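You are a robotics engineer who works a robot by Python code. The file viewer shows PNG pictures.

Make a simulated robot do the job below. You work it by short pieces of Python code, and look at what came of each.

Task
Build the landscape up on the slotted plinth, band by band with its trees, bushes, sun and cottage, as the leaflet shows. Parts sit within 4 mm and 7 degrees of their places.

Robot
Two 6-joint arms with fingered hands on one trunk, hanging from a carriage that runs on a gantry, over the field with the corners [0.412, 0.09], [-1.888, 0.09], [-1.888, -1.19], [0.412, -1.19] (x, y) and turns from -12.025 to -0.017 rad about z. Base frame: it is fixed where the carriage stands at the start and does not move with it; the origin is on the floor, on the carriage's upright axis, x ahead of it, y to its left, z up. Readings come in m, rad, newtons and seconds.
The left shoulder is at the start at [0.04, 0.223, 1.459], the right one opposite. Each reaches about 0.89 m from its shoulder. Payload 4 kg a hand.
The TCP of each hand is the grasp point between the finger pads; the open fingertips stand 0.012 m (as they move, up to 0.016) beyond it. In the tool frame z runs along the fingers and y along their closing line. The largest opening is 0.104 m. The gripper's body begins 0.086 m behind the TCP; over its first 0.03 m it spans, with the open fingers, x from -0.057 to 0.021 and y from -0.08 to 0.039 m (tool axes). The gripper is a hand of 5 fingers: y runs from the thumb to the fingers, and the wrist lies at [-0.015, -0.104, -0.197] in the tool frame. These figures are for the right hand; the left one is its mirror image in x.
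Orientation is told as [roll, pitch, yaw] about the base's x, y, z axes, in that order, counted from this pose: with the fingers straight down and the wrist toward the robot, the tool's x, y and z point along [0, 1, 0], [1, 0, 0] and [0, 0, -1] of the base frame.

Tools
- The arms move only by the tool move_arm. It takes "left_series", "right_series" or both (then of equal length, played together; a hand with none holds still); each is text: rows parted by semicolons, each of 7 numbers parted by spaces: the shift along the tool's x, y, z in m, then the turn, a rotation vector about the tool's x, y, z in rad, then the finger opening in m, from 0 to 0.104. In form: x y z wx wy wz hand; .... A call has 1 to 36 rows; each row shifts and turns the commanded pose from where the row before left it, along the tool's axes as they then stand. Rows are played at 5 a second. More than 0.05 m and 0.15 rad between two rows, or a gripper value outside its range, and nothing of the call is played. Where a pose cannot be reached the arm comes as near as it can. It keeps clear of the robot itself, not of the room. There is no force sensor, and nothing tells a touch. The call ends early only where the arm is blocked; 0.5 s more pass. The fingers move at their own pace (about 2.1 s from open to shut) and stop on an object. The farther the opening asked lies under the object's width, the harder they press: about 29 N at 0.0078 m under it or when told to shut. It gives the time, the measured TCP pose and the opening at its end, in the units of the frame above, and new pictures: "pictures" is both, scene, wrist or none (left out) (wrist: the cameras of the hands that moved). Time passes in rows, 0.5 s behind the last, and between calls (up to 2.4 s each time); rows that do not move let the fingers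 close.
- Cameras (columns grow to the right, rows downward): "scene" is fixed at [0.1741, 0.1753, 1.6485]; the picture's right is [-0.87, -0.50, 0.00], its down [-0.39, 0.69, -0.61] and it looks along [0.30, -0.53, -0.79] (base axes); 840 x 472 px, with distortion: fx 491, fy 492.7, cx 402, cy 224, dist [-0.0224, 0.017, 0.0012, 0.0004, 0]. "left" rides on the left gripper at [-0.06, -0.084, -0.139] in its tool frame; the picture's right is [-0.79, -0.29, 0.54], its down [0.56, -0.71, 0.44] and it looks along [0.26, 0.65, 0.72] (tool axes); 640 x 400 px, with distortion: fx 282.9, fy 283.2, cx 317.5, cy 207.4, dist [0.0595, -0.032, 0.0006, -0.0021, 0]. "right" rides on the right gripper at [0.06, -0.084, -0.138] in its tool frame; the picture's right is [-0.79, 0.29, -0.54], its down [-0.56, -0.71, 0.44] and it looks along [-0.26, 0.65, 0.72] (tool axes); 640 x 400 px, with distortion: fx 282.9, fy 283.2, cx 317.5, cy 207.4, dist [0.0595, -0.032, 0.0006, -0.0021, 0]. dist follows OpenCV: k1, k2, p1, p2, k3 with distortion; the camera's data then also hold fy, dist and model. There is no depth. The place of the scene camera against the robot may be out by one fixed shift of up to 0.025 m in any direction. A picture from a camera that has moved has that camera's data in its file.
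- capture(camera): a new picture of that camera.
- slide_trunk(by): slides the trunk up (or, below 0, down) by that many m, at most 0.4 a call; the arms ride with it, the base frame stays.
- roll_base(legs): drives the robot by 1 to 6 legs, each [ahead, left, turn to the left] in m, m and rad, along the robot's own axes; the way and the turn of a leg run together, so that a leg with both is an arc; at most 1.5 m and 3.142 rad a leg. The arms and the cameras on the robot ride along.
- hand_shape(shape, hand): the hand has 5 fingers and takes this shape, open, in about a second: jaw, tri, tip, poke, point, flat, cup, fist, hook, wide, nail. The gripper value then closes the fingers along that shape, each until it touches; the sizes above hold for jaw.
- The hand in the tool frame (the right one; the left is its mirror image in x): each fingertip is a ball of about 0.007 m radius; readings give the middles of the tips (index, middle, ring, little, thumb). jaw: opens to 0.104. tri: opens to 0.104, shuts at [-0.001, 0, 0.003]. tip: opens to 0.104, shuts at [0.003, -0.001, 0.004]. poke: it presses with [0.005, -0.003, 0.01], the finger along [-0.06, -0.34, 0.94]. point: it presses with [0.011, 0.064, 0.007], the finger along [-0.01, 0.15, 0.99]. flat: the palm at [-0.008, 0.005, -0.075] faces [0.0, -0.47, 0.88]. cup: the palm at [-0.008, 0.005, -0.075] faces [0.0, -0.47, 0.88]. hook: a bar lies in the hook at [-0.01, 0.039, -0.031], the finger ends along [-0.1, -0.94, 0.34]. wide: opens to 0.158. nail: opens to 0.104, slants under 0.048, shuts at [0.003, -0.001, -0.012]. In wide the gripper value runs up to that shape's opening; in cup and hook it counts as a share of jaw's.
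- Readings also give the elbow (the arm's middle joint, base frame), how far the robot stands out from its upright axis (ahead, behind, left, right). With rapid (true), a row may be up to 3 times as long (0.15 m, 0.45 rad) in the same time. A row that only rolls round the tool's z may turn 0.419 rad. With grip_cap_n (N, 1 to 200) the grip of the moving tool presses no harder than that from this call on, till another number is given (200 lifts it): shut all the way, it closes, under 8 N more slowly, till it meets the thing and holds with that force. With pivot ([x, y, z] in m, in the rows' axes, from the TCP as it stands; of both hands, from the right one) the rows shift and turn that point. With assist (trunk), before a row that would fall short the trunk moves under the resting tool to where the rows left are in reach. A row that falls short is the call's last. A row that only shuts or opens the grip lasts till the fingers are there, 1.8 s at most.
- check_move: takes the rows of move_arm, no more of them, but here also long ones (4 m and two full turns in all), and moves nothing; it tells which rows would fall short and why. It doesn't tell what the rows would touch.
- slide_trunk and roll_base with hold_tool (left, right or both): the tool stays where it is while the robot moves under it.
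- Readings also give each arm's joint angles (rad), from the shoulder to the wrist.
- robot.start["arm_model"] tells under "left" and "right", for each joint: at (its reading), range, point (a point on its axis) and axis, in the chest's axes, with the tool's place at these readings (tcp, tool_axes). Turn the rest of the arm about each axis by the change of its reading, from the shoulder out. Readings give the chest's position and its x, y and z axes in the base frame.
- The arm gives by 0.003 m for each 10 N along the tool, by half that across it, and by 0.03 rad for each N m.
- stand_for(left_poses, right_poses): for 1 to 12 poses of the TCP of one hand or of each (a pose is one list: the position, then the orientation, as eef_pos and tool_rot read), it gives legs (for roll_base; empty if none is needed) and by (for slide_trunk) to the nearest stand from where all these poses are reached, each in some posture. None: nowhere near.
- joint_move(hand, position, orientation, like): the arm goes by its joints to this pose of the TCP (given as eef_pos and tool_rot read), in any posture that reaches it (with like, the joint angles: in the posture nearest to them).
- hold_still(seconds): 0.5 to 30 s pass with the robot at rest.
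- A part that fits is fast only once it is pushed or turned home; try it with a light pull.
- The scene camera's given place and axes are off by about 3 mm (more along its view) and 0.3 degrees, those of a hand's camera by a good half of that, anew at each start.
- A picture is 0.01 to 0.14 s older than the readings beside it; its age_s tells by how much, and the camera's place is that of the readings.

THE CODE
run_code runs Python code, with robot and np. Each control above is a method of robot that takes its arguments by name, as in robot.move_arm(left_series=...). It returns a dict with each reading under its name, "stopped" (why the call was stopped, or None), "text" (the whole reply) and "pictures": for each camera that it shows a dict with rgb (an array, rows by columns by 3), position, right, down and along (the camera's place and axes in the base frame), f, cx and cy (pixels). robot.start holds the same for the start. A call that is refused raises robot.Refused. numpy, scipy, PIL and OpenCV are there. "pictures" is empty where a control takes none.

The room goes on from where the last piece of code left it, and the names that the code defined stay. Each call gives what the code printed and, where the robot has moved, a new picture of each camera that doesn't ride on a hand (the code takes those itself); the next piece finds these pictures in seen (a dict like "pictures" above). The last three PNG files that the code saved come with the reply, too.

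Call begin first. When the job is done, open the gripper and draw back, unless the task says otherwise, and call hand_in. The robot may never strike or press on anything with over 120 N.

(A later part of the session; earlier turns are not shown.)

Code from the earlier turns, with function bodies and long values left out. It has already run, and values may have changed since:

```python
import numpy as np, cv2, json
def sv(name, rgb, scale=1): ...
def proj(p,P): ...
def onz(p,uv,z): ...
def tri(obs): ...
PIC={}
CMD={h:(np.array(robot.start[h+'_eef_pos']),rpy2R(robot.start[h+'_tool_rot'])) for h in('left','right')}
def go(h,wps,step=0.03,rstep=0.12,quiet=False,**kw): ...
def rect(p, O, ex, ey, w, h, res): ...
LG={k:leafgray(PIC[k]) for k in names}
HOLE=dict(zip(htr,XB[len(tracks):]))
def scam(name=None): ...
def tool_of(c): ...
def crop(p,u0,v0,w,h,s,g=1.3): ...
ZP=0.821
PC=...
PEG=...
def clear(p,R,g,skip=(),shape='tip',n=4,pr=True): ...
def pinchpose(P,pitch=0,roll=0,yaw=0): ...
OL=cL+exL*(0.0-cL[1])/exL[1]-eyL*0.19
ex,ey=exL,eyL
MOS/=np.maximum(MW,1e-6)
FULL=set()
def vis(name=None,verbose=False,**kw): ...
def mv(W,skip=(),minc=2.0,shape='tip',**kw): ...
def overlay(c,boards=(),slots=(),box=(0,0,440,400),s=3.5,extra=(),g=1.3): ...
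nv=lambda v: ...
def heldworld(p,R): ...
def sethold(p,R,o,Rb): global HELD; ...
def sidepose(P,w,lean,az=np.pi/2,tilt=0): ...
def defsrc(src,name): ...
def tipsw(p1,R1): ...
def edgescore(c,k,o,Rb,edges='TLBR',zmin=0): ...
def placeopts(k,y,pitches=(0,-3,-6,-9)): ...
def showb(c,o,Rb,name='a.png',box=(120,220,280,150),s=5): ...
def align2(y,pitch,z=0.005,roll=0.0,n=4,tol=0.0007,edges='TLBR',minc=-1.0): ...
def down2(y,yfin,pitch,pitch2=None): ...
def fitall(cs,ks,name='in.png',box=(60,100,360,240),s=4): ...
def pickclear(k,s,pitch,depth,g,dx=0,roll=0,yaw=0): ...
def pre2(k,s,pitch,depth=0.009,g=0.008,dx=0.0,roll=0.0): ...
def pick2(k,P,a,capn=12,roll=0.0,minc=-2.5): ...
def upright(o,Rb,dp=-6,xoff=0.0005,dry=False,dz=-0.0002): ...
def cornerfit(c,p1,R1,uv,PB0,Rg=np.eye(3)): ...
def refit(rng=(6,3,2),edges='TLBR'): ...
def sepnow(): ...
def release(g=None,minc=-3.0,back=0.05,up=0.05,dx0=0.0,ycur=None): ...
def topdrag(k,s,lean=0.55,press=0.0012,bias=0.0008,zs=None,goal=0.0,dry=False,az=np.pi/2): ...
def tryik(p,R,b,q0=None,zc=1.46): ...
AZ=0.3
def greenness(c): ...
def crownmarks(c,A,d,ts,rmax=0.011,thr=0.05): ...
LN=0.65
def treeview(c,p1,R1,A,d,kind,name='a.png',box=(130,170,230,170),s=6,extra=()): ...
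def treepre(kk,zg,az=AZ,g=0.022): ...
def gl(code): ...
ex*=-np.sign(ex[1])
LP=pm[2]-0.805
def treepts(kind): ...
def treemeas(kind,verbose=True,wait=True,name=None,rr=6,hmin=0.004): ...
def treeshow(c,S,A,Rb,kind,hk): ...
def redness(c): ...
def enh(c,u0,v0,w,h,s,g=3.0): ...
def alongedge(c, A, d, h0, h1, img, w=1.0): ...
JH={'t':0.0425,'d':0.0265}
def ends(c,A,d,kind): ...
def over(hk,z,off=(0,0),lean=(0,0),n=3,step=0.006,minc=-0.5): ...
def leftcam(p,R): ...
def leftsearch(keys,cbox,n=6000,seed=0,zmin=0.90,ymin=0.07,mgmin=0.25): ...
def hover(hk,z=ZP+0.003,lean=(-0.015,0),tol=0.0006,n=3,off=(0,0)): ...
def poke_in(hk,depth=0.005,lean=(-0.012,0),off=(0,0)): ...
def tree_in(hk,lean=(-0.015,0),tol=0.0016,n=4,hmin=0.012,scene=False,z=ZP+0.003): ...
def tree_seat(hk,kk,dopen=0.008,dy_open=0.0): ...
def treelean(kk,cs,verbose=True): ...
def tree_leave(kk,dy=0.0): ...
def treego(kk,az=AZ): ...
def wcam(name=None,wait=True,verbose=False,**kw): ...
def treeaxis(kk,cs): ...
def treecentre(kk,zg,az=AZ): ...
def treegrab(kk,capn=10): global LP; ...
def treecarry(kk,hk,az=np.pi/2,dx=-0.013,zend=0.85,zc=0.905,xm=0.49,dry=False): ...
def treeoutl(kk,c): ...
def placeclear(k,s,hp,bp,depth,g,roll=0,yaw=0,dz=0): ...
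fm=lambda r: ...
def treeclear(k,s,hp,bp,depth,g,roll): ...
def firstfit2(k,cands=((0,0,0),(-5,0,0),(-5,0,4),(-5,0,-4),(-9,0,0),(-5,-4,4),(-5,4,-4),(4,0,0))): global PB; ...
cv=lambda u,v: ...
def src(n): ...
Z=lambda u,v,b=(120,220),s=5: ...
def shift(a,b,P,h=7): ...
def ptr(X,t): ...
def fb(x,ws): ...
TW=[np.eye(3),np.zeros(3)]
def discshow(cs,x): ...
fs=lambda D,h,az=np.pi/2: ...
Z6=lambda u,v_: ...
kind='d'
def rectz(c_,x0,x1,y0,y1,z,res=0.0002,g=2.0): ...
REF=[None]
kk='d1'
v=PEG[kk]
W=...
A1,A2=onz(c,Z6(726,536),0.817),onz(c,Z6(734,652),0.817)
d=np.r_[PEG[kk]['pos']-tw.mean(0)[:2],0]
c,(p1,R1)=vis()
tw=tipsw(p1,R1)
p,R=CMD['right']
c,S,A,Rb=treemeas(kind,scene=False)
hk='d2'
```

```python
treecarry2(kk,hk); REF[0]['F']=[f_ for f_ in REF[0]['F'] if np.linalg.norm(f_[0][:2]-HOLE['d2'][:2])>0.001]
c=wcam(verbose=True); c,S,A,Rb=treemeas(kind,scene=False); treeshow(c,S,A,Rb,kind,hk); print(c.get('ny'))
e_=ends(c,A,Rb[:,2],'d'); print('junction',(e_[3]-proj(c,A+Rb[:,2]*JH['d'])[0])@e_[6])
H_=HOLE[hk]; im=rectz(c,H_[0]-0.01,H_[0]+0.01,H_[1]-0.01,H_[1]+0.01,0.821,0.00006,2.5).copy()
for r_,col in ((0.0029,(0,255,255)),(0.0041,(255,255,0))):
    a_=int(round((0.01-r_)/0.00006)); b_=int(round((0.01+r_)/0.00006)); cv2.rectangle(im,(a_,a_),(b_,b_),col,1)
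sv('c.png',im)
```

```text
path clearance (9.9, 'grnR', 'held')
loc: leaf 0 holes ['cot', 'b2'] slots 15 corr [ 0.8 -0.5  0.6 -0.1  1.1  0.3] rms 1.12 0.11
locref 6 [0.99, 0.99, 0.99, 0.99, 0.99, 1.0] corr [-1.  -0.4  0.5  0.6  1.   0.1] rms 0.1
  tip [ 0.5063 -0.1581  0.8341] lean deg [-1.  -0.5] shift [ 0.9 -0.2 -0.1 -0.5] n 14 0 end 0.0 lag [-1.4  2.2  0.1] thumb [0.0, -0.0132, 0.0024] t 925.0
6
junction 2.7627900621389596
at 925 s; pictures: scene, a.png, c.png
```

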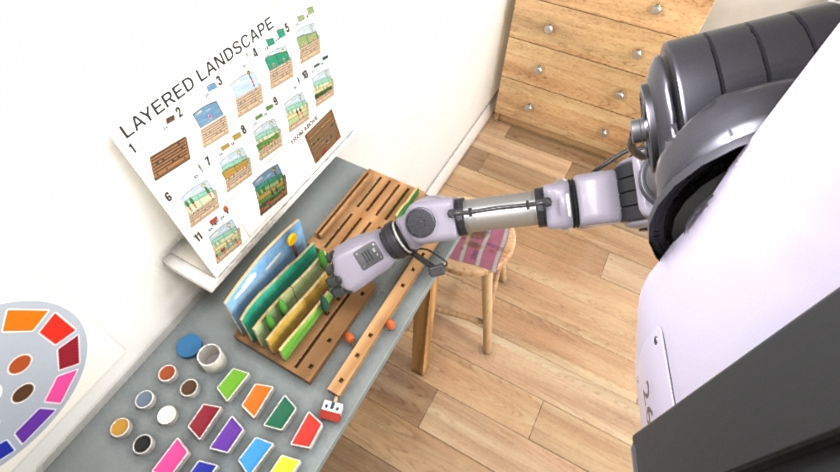

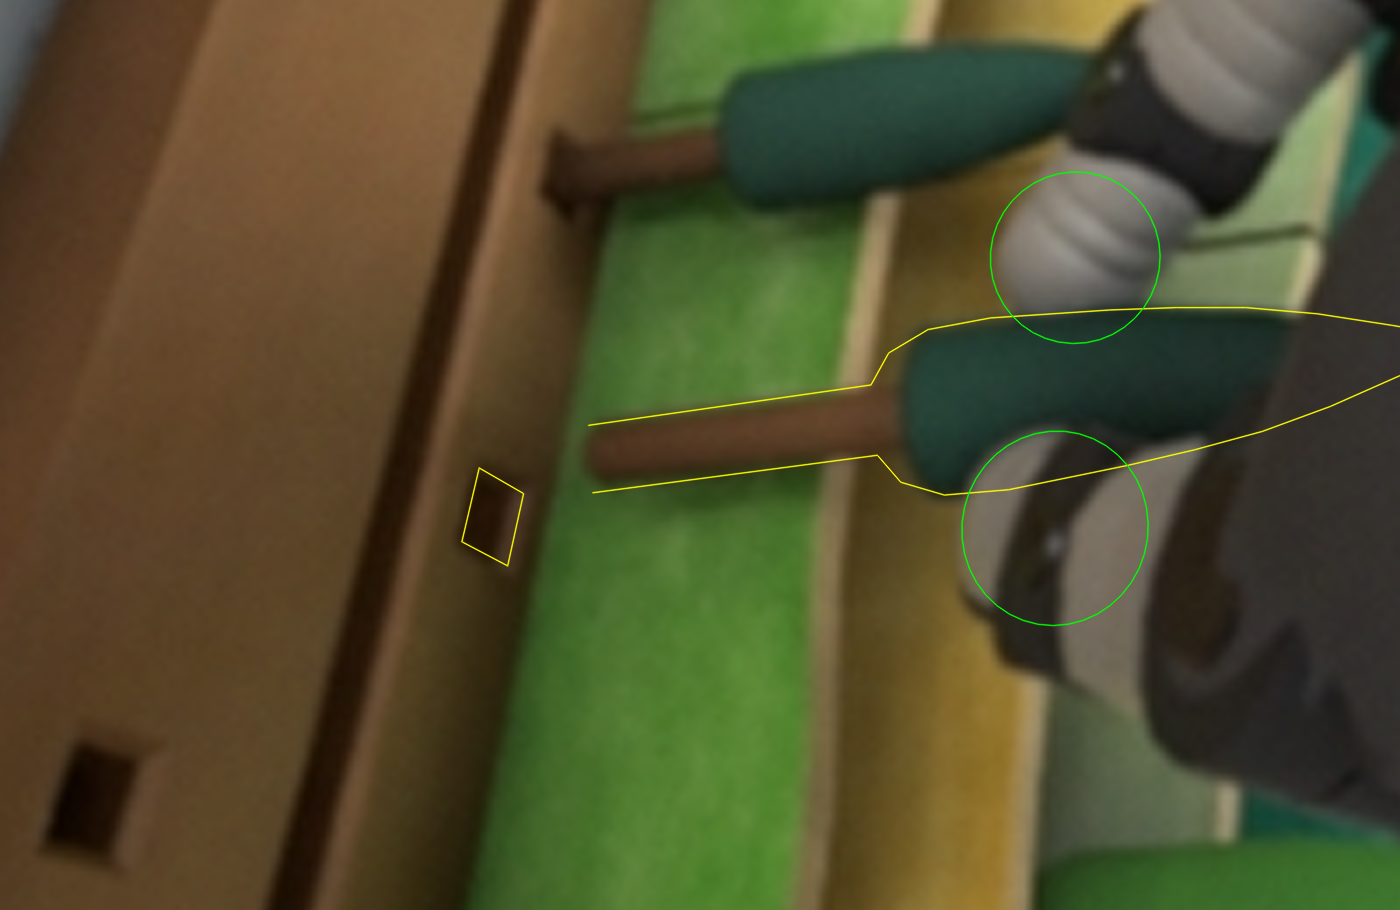

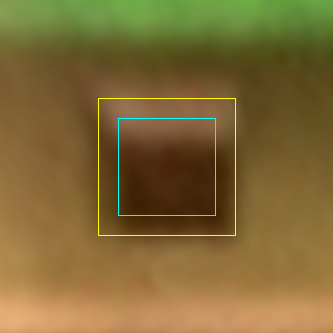

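```python
LP-=0.0012; sethold(*CMD['right'],A+Rb[:,2]*0.0012,Rb)
c,S,A,Rb=treemeas(kind,scene=False); e_=ends(c,A,Rb[:,2],'d'); print('junction',(e_[3]-proj(c,A+Rb[:,2]*JH['d'])[0])@e_[6])
over(hk,ZP+0.011,lean=(-0.01,0)); FULL.add(hk); c,S,A,Rb=treemeas(kind,scene=False); print(c.get('ny'),np.round((A-HOLE[hk])*1000,1))
res=tree_in(hk,lean=(-0.01,0),hmin=0.010,tol=0.001)
```

```text
tip [ 0.5049 -0.1588  0.8353] lean deg [0.6 0.5] shift [-1.4 -0.7 -0.1  0.2] n 13 0 end -0.1 lag [ 0. -0.  0.] thumb [0.0, -0.0132, 0.0024] t 925.5
junction 1.5654510907584627
  clearance (6.0, 'grnR', 'held')
  tip [ 0.5108 -0.1618  0.8323] lean deg [-0.4  0.7] shift [-0.3 -0.3 -0.   0.1] n 13 0 end -0.0 lag [-0.1 -0.9  0.3] thumb [0.0, -0.0132, 0.0024] t 926.9
6 [-0.3 -1.4 11.6]
  tip [ 0.5108 -0.162   0.8323] lean deg [-0.5  1.1] shift [ 0.1 -0.2 -0.   0.1] n 13 0 end 0.1 lag [-0.1 -0.   0. ] thumb [0.0, -0.0132, 0.0024] t 927.4
  err [-0.3 -1.6] ny 6
  clearance (5.4, 'grnR', 'held')
  tip [ 0.5117 -0.1596  0.8249] lean deg [-0.5 -0.5] shift [ 0.   0.2  0.1 -0.1] n 14 0 end None lag [0.7 0.5 0.9] thumb [0.0, -0.0132, 0.0024] t 928.7
  err [0.6 0.8] ny 6
lag [-0.5 -0.1 -0.7] tip [ 0.5105 -0.1604  0.8163] junction moved px [ 0. -0.] [ 0.     -0.0132  0.0024]
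at 931 s; pictures: scene, a.png, c.png
```

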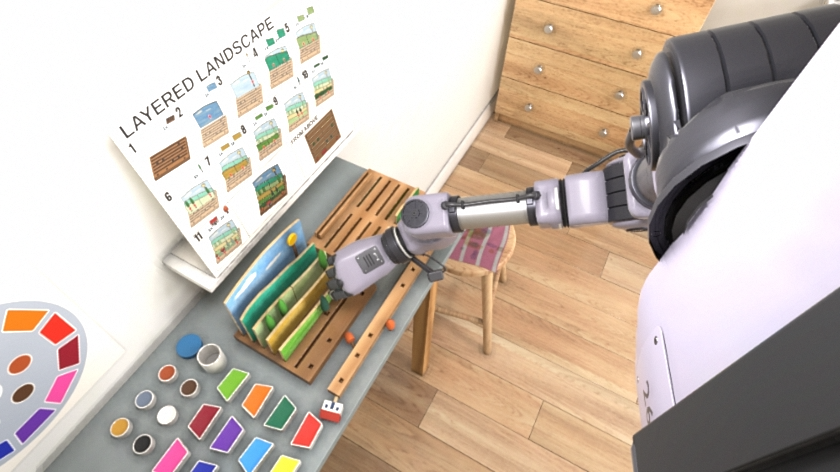

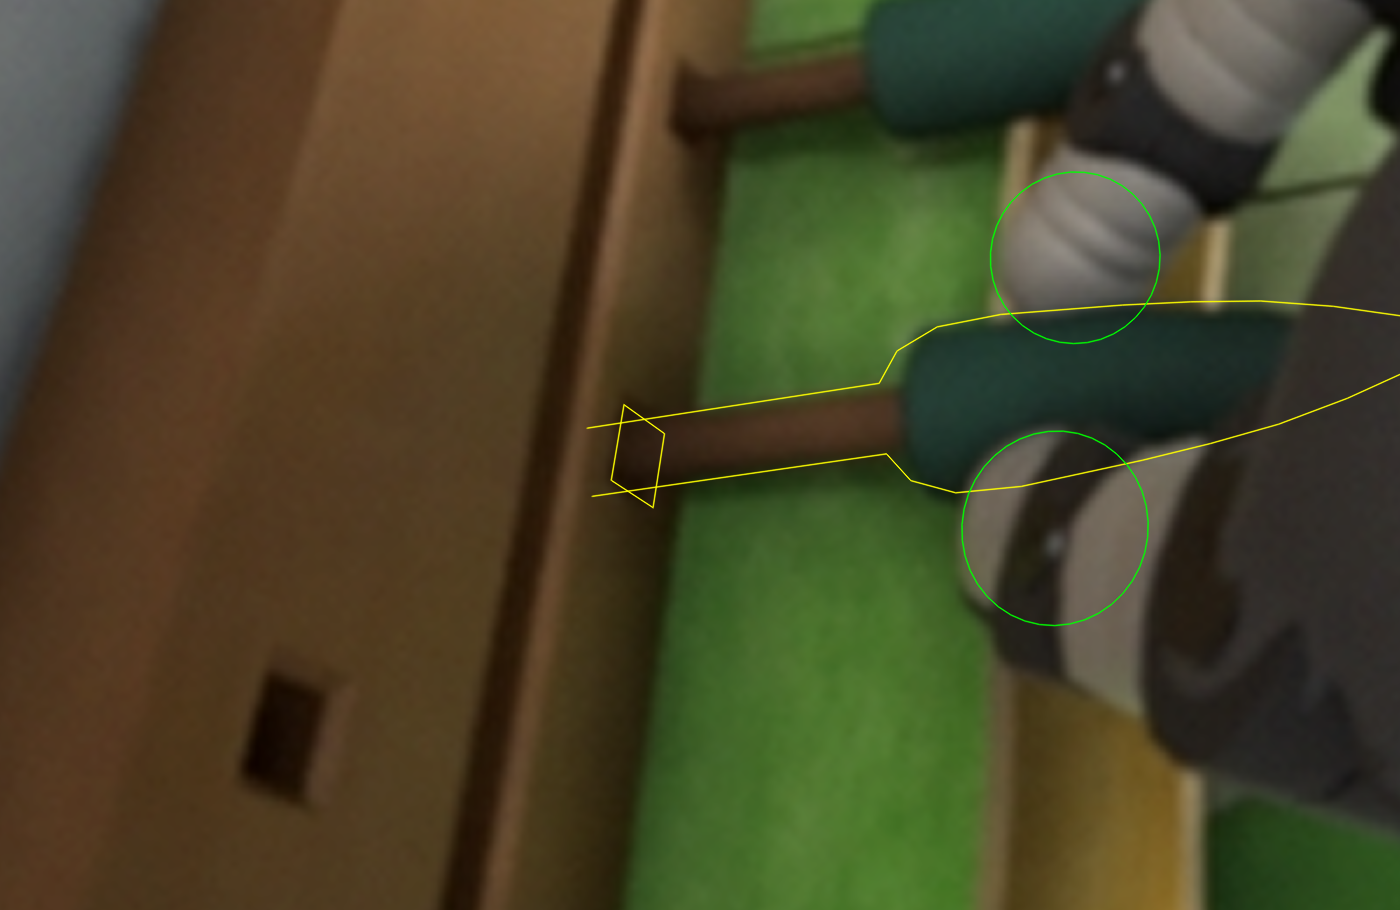

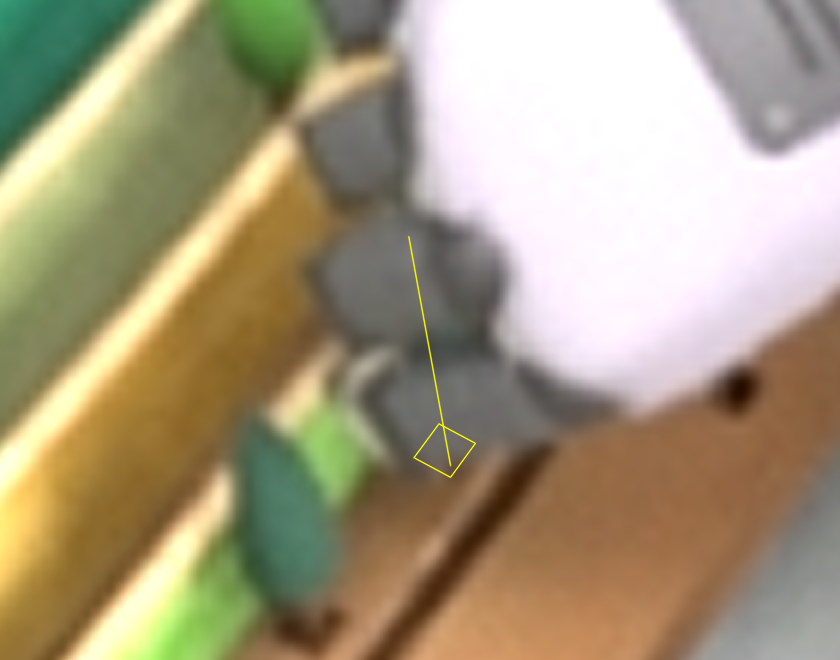

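```python
p,R=CMD['right']; A,Rb=heldworld(p,R)
for g in (0.016,0.018,0.0195): clear(p+[0,0,0.809-A[2]],R,g)
c=tree_seat(hk,kk,gopen=0.0185,dy_open=-0.0005)
```

```text
[(2.3, 'grnR', 'thumb0'), (2.7, 'd2', 'index0'), (24.0, 'plinth', 'thumb0'), (26.6, 'grnL', 'index0')]
[(1.8, 'd2', 'index0'), (2.5, 'grnR', 'thumb0'), (23.7, 'plinth', 'thumb0'), (25.8, 'grnL', 'index0')]
[(1.2, 'd2', 'index0'), (2.6, 'grnR', 'thumb0'), (23.5, 'plinth', 'thumb0'), (25.3, 'grnL', 'index0')]
move [ 1.1  0.1 -7.7]
lag [-1.   0.1  0.3] pinch off [-0.9  0.1]
sep 0.0247 -> 0.0321 tips [[ 0.5104 -0.144   0.8549]
 [ 0.5083 -0.176   0.8531]]
at 935 s; pictures: scene, a.png
```

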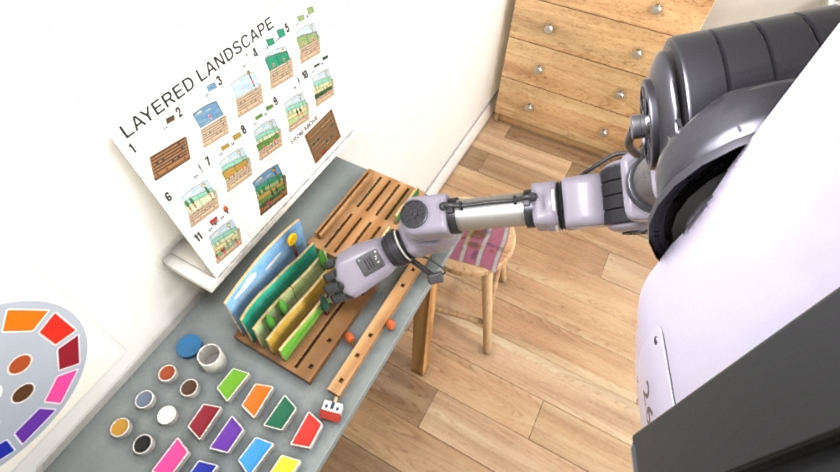

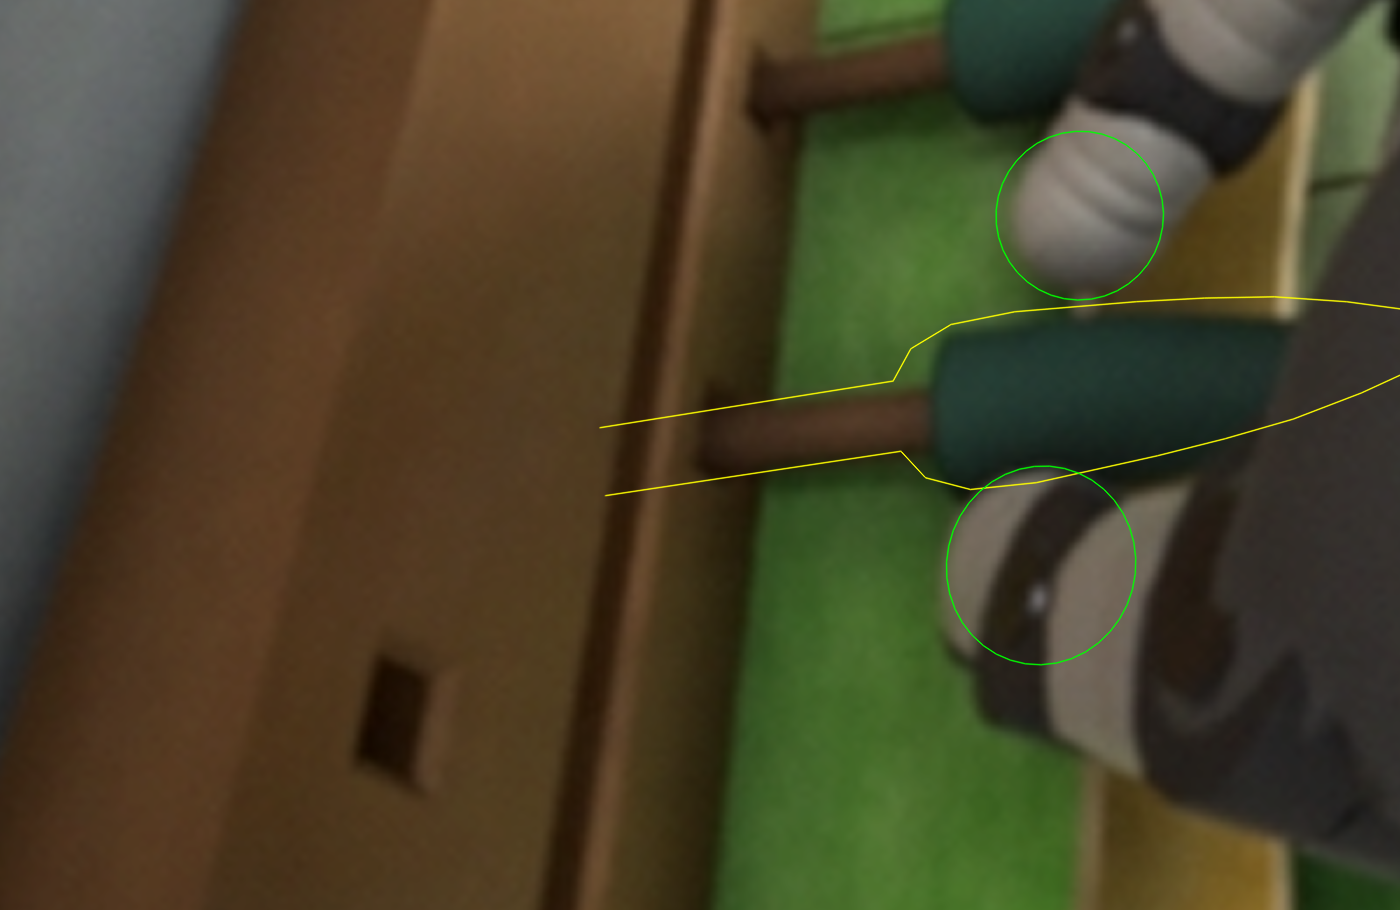

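```python
c=tree_leave(kk,dy=-0.0012); S=scam()
for n in ('d1','d2'):
    l=treelean(n,[c,S]); piv=np.array([*PEG[n]['pos'],0.815]); d=nv([*l,1]); A=piv-d*0.006; e_=ends(c,A,d,'d'); print(n,PEG[n]['pos'],'junction px',(e_[3]-proj(c,A+d*JH['d'])[0])@e_[6])
sv('a.png',overlay(c,box=(160,230,220,160),s=6,extra=treeoutl('d1',c)+treeoutl('d2',c)))
```

```text
path clearance (4.6, 'd2', 'index0')
d1 lean deg [ 1.8 -1.1] n [3, 2]
d1 lean deg [ 2. -1.] n [3, 2]
d1 [ 0.511  -0.1603] junction px 1.4881102353350446
d2 lean deg [2.4 1.8] n [2, 2]
d2 [ 0.5109 -0.1245] junction px 0.16383415430225926
at 937 s; pictures: scene, a.png
```

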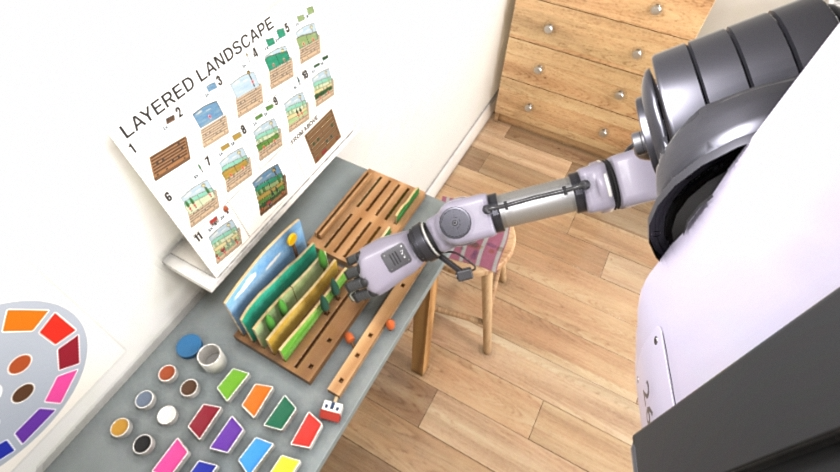

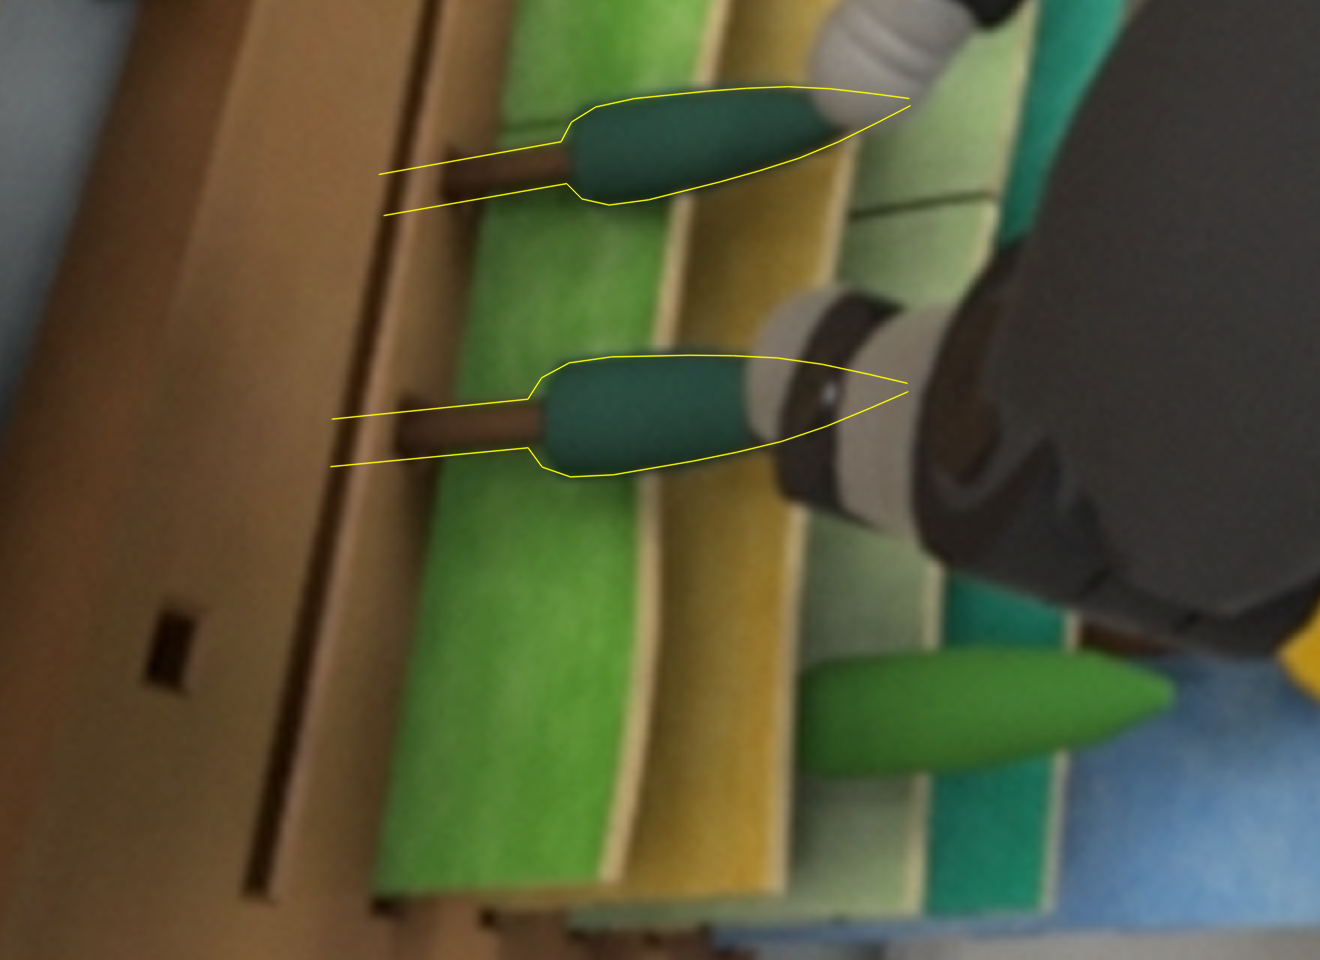

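```python
mv([sidepose(np.array([0.46,-0.15,0.945]),0.013,LN,az=np.pi/2)],quiet=True); cA=wcam('trA',verbose=True)
mv([sidepose(np.array([0.465,-0.16,0.94]),0.013,0.5,az=0.8),pinchpose([0.47,-0.2,0.915],np.radians(-25))],quiet=True); cB=wcam('trB',verbose=True); S=scam()
sv('a.png',crop(cA,100,130,260,270,4,1.5)); sv('b.png',crop(cB,0,60,380,300,3.6,1.5)); sv('c.png',crop(S,240,230,140,140,7,1.0))
```

```text
path clearance (51.2, 'd1', 'thumb0')
loc: leaf 0 holes ['b2'] slots 1 corr [ 1.4 -0.9  1.2  0.9  1.4 -0.2] rms 0.05 0.5
path clearance (47.6, 'd1', 'index0')
loc: leaf 32 holes ['cot', 'b2'] slots 11 corr [ 0.2 -0.6 -0.4 -0.9  0.8  1.7] rms 0.1 0.26
at 943 s; pictures: scene, a.png, b.png, c.png
```

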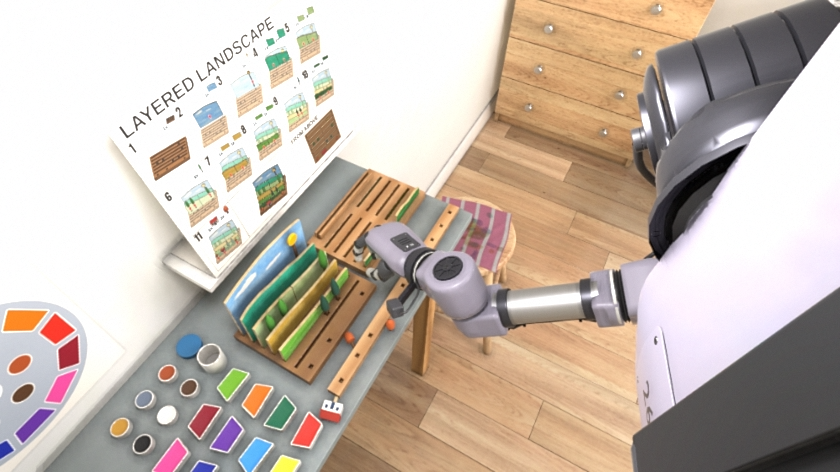

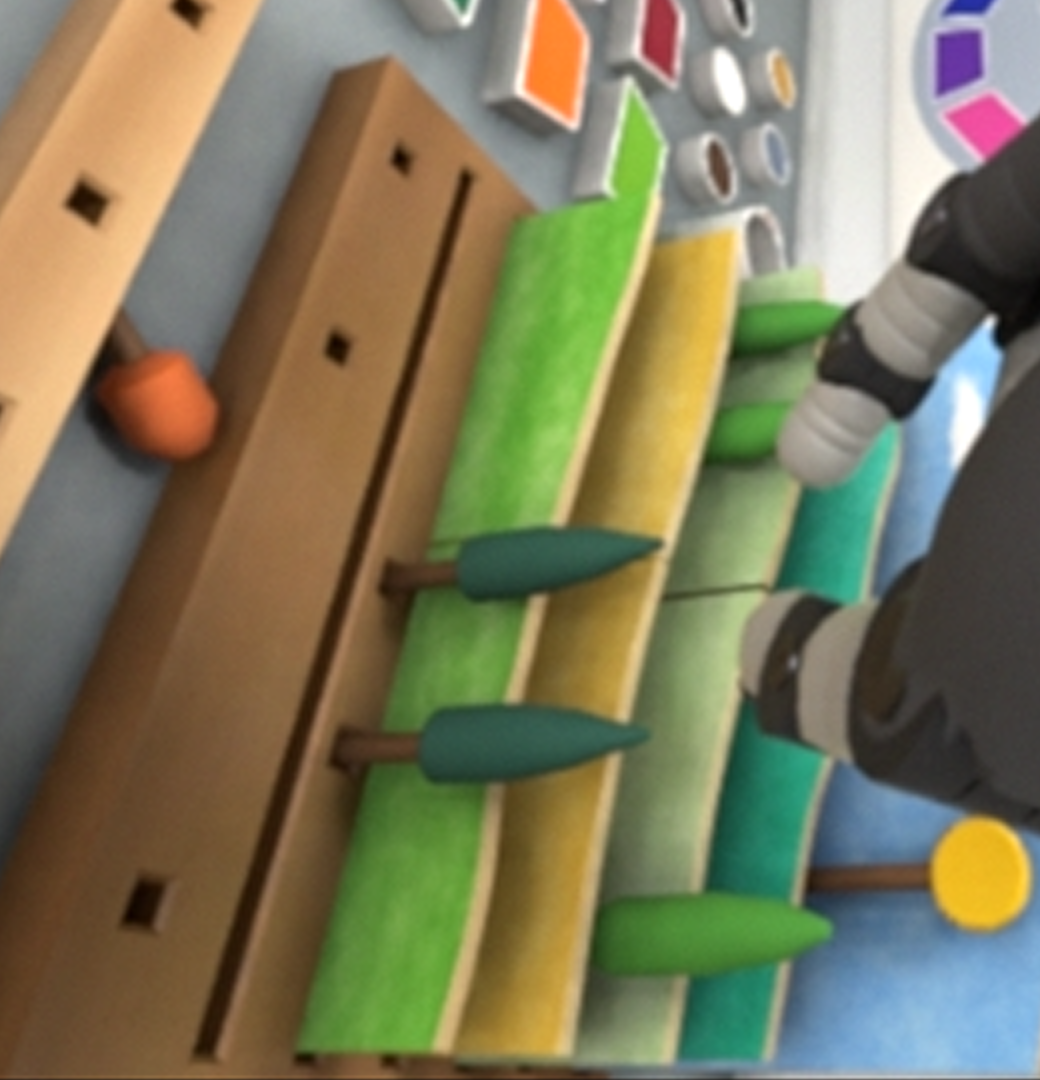

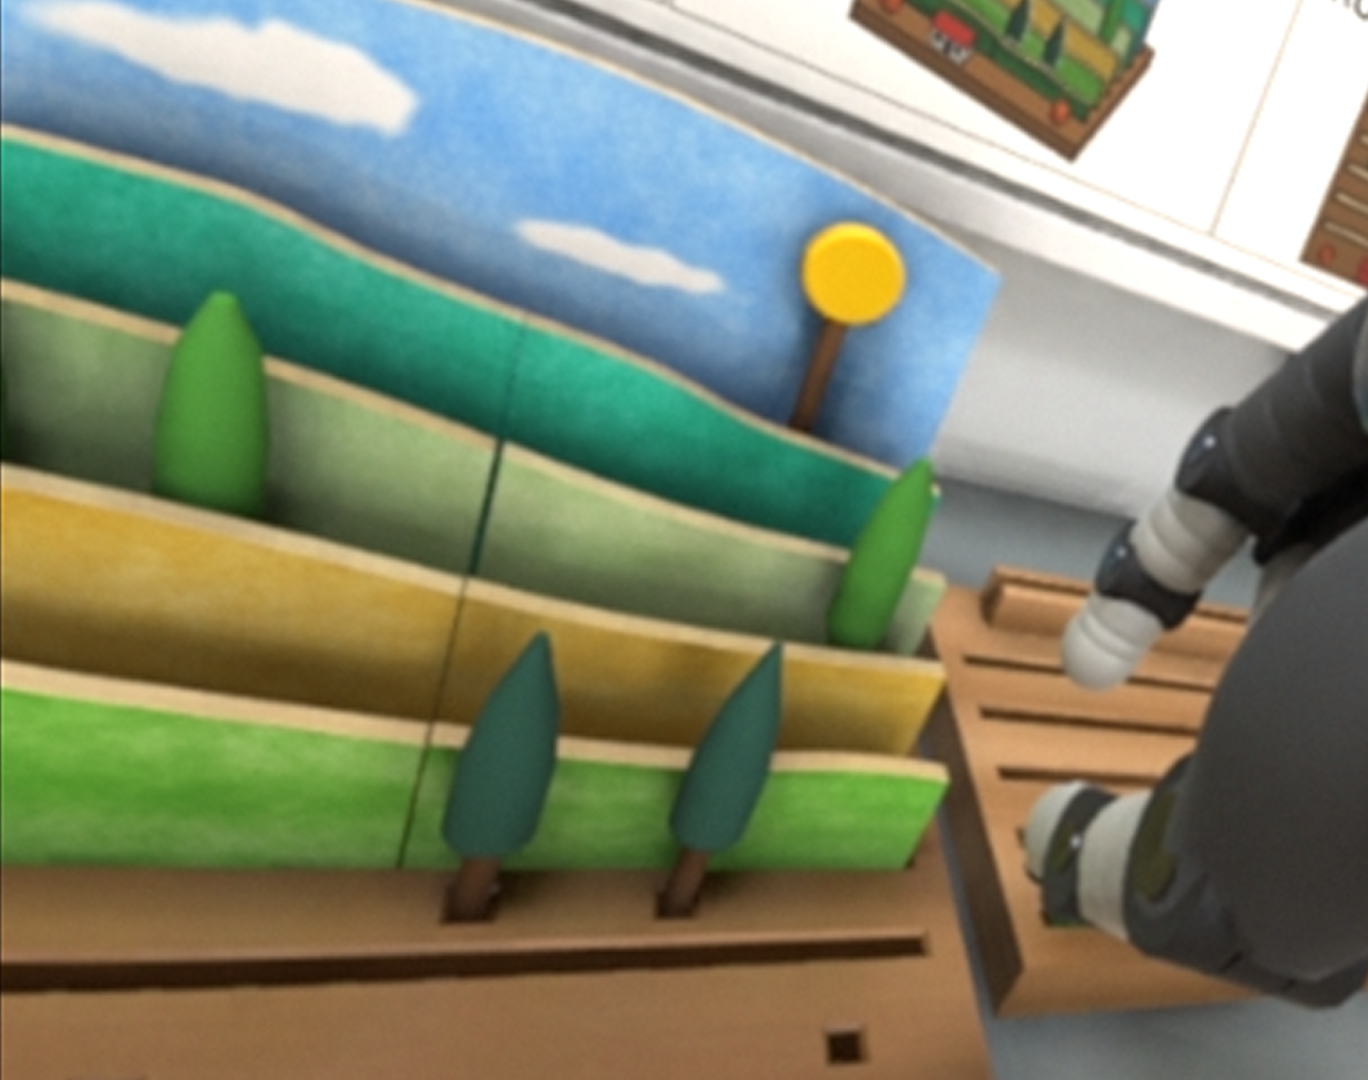

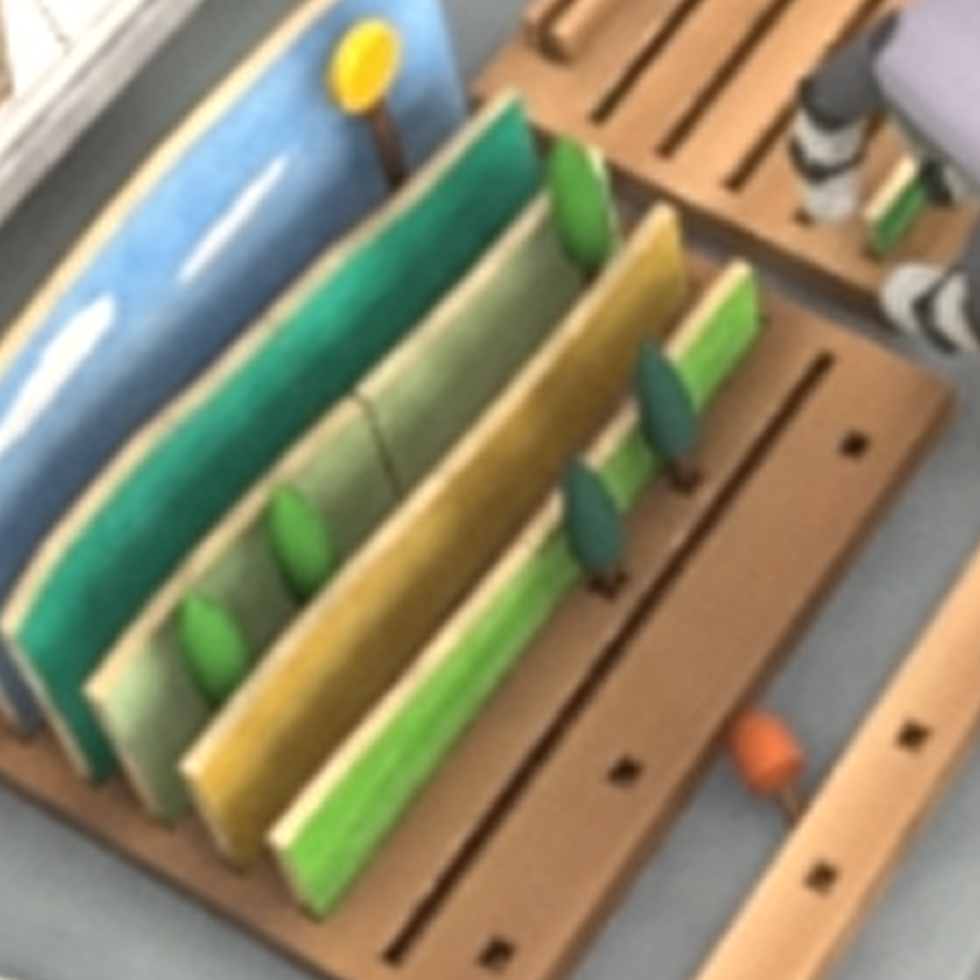

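```python
ZA=lambda u,v_: np.array([100+u/4,130+v_/4])-0.5; ZB=lambda u,v_: np.array([u/3.6,60+v_/3.6])-0.5
for n,ua,ub in (('d in hole1',(660,544),(543,636)),('d in hole2',(646,735),(779,646)),('t3',(828,930),(925,463))):
    print(n,tri([(cA,ZA(*ua)),(cB,ZB(*ub))]))
print([n for n in PIC][:60]); print(MOS.shape,type(LG))
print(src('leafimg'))
```

```text
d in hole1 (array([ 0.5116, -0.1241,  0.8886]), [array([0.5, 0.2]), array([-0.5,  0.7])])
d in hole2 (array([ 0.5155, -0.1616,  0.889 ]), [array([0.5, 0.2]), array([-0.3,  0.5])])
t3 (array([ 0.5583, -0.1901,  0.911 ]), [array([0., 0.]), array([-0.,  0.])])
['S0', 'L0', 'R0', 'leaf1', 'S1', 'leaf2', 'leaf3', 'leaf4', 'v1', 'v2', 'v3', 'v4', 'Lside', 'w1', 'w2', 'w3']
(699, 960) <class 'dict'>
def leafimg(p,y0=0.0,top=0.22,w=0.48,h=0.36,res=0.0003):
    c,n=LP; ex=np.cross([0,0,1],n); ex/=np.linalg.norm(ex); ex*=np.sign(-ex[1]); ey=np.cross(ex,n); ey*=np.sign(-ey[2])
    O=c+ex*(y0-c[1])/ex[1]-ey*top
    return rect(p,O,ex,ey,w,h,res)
at 943 s; pictures: none, as the robot has not moved
```

```python
PEG['d1']['lean']=np.array([0.0045,-0.0013])/0.074; PEG['d2']['lean']=np.array([0.0007,0.0004])/0.074
def oldleaf(p):
    q=dict(p); q['position']=TW[0]@np.array(p['position'])+TW[1]
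    for a_ in ('right','down','along'): q[a_]=TW[0]@np.array(p[a_])
    return q
ims=[]
for n in ('leaf1','leaf2','leaf3','leaf4'):
    q=oldleaf(PIC[n]); ims.append(rect(q,OL,ex,ey,0.48,0.35,0.0007))
sv('a.png',np.vstack([np.hstack(ims[:2]),np.hstack(ims[2:])]))
```

```text
at 943 s; pictures: a.png
```

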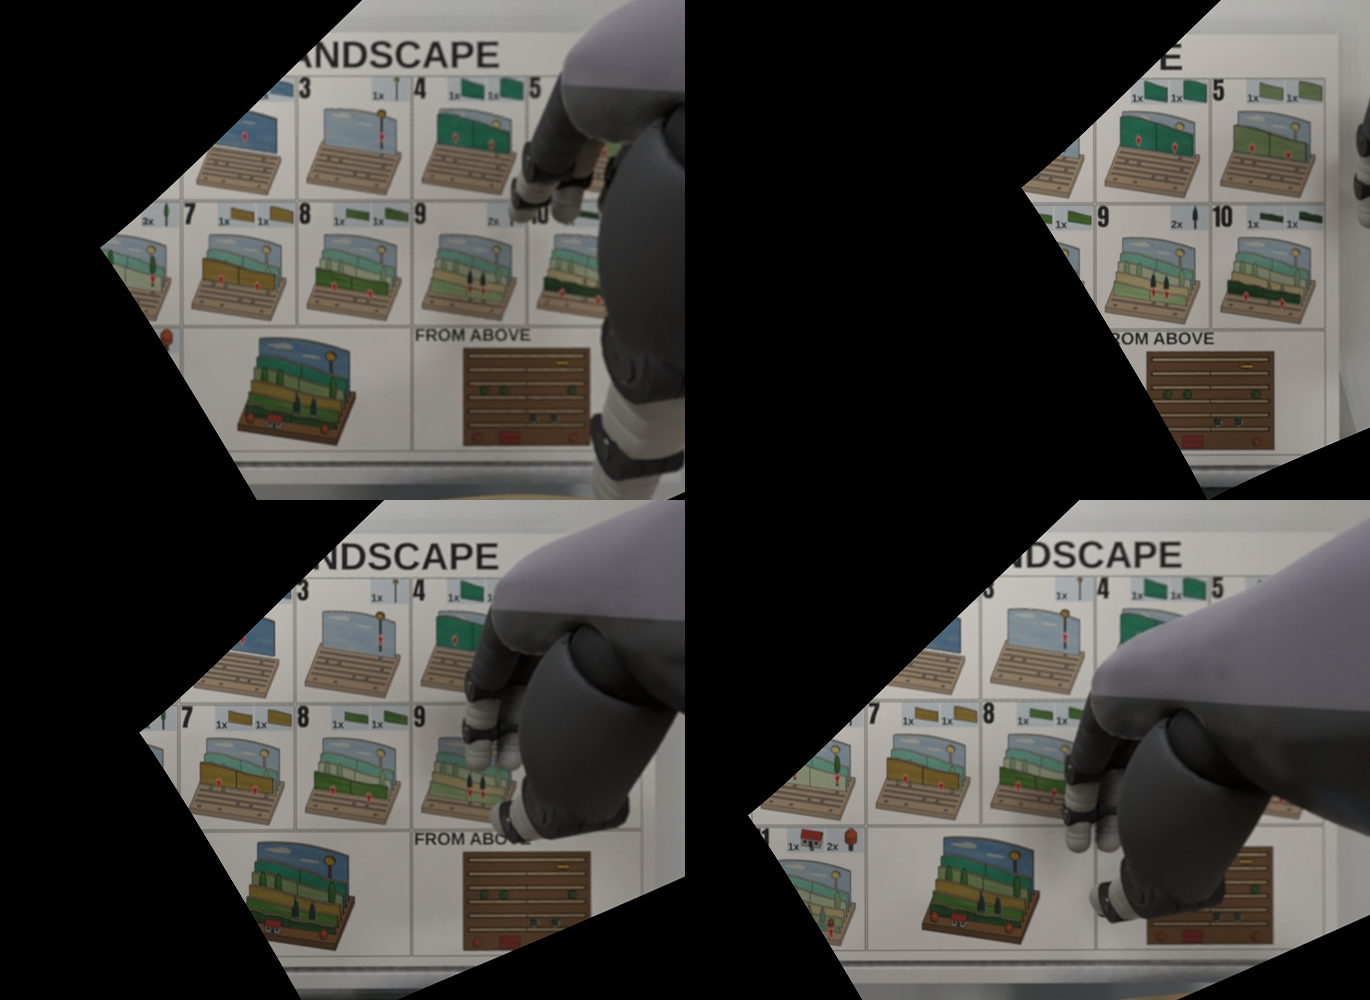

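```python
PC['dgL']['pos'][1]=-0.421
for k,ss in (('dgL',(0.02,0.01,0.0,-0.01)),('dgR',(-0.022,-0.027,-0.032,0.02))):
  for s in ss:
    for pitch in (-4,-10):
        dep=0.008
        a=pickclear(k,s,pitch,dep,0.008)[:1]
        b=[placeclear(k,s,hp,bp,dep,g)[0] for hp,bp,g in ((pitch-4,-4,-0.002),(pitch-12,0,-0.002),(pitch-12,0,0.009))]
        print(k,s,pitch,'|',fm(a[0]),'|',*[fm(x) for x in b])
k='dgL'
```

```text
dgL 0.02 -4 |   9.6 rack  thumb0  |   3.2 grnL  index1    4.5 grnL  index1   -0.1 grnL  index0 
dgL 0.02 -10 |   8.5 rack  thumb0  |   5.6 grnL  index1    6.3 grnL  index0    1.9 grnL  index0 
dgL 0.01 -4 |   6.6 rack  thumb0  |   2.9 grnL  index1    4.2 grnL  index1   -0.1 grnL  index0 
dgL 0.01 -10 |   5.5 rack  thumb0  |   5.1 grnL  index1    6.3 grnL  index0    1.9 grnL  index0 
dgL 0.0 -4 |   4.1 rack  thumb0  |   2.4 grnL  index1    4.1 grnL  index1   -0.2 grnL  index0 
dgL 0.0 -10 |   3.0 rack  thumb0  |   4.8 grnL  index1    5.4 plinth thumb0    1.8 grnL  index0 
dgL -0.01 -4 |   4.6 rack  thumb0  |   2.7 grnL  index1    4.3 grnL  index1   -0.1 grnL  index0 
dgL -0.01 -10 |   3.5 rack  thumb0  |   5.0 grnL  index1    5.9 plinth thumb0    1.8 grnL  index0 
dgR -0.022 -4 |  -2.6 rack  thumb0  |  -0.1 plinth thumb0   -0.8 plinth thumb0   -2.7 plinth thumb0 
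dgR -0.022 -10 |  -3.7 rack  thumb0  |  -0.6 plinth thumb0   -1.3 plinth thumb0   -3.8 plinth thumb0 
dgR -0.027 -4 |  -3.1 rack  thumb0  |  -0.6 plinth thumb0   -1.3 plinth thumb0   -3.2 plinth thumb0 
dgR -0.027 -10 |  -4.2 rack  thumb0  |  -1.1 plinth thumb0   -1.8 plinth thumb0   -4.3 plinth thumb0 
dgR -0.032 -4 |  -3.3 rack  thumb0  |  -0.8 plinth thumb0   -1.5 plinth thumb0   -3.4 plinth thumb0 
dgR -0.032 -10 |  -4.5 rack  thumb0  |  -1.3 plinth thumb0   -2.0 plinth thumb0   -4.5 plinth thumb0 
dgR 0.02 -4 |  -1.6 rack  thumb0  |  -7.4 d1    middle1  -5.6 d1    middle1  -5.6 d1    middle1
dgR 0.02 -10 |  -2.7 rack  thumb0  |  -5.7 d1    middle1  -3.1 d1    middle1  -3.1 d1    middle1
at 943 s; pictures: none, as the robot has not moved
```

```python
k='dgL'; P,a=pre2(k,0.008,-7,depth=0.008,g=0.008)
```

```text
grip [ 0.5078 -0.413   0.8365] [(5.5, 'rack', 'thumb0'), (23.5, 'table', 'thumb0'), (53.5, 'strip', 'thumb0'), (55.4, 'dgR', 'thumb0')]
path clearance (11.1, 'dgL', 'thumb0')
  (few marks and no near fix)
 servo 0 err mm [ 2.3 -2.3 -0.7] mrad [-4.8 -3.1  2.5]
  (few marks and no near fix)
 servo 1 err mm [ 0.6 -1.4 -0.5] mrad [-4.5 -2.1  3.8]
  fit dgL {'T': (10, 0.04), 'L': (6, -0.01), 'R': (0, None)} out 0
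  bottom [ 0.508  -0.4205  0.8067] rpy deg [-0.  -1.6  0. ] shift [-0.   0.5 -0. ]
board at grip height [ 0.5072 -0.4125  0.8365] pinch [ 0.5089 -0.4139  0.8554] tips [[ 0.5204 -0.4161  0.8574]
 [ 0.4973 -0.4116  0.8535]]
at 949 s; pictures: scene, pre.png
```

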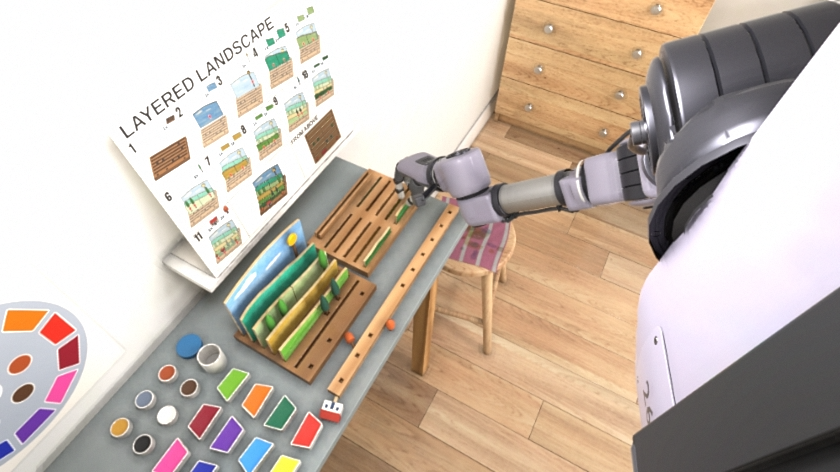

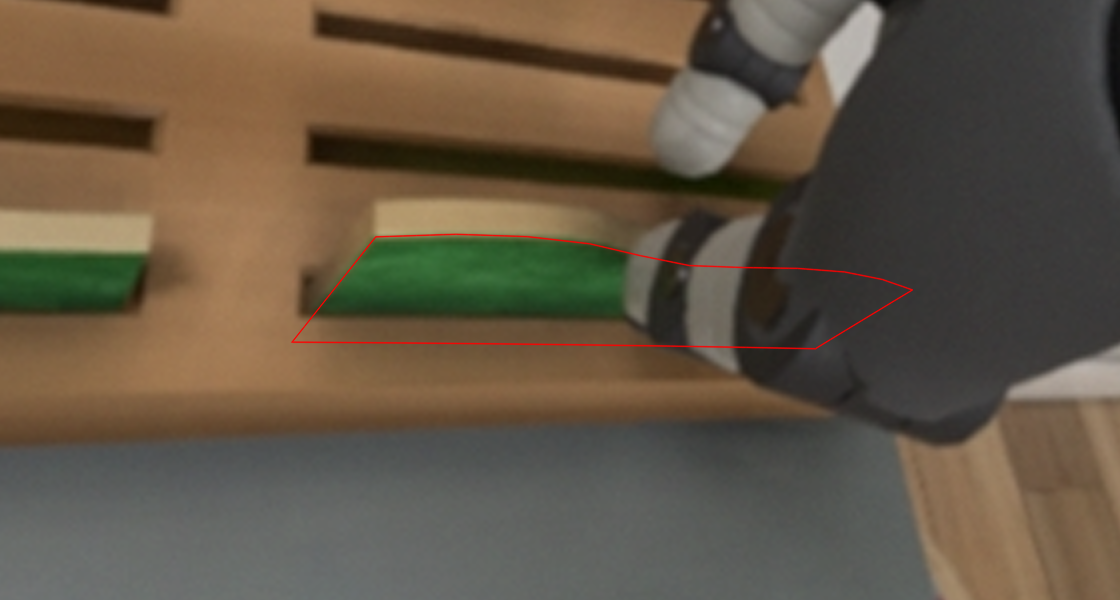

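```python
PC[k]['pos']=np.array([0.5078,-0.4205]); P=np.array([0.5068,-0.4128,0.836])
pick2(k,P,a,capn=18); c,o,Rb=firstfit2(k)
```

```text
path clearance (5.0, 'rack', 'thumb0')
  (few marks and no near fix)
lag [-0.3  0.2  0.9] tips [[ 0.5185 -0.4142  0.8383]
 [ 0.4954 -0.4097  0.8345]]
  (few marks and no near fix)
0.0 [0.0058, 0.0069, 0.0037] [-0.0015, -0.0041, 0.0025] pinch [ 0.5085 -0.4137  0.8374]
  (few marks and no near fix)
lag [ 0.2  0.1 -0.6]
0.0 [0.0058, 0.0069, 0.0037] [-0.0016, -0.0046, 0.003]
  (few marks and no near fix)
  fit dgL {'T': (5, -0.05), 'L': (10, 0.06), 'B': (11, -0.01), 'R': (0, None)} out 2
  bottom [ 0.5098 -0.4188  0.8341] rpy deg [ 3.  -1.7  4.8] shift [0. 0. 0.]
score 29 pinch in board [0.     0.0069 0.0304] -> [-0.0007  0.0069  0.028 ]
at 956 s; pictures: scene, pick.png, a.png
```

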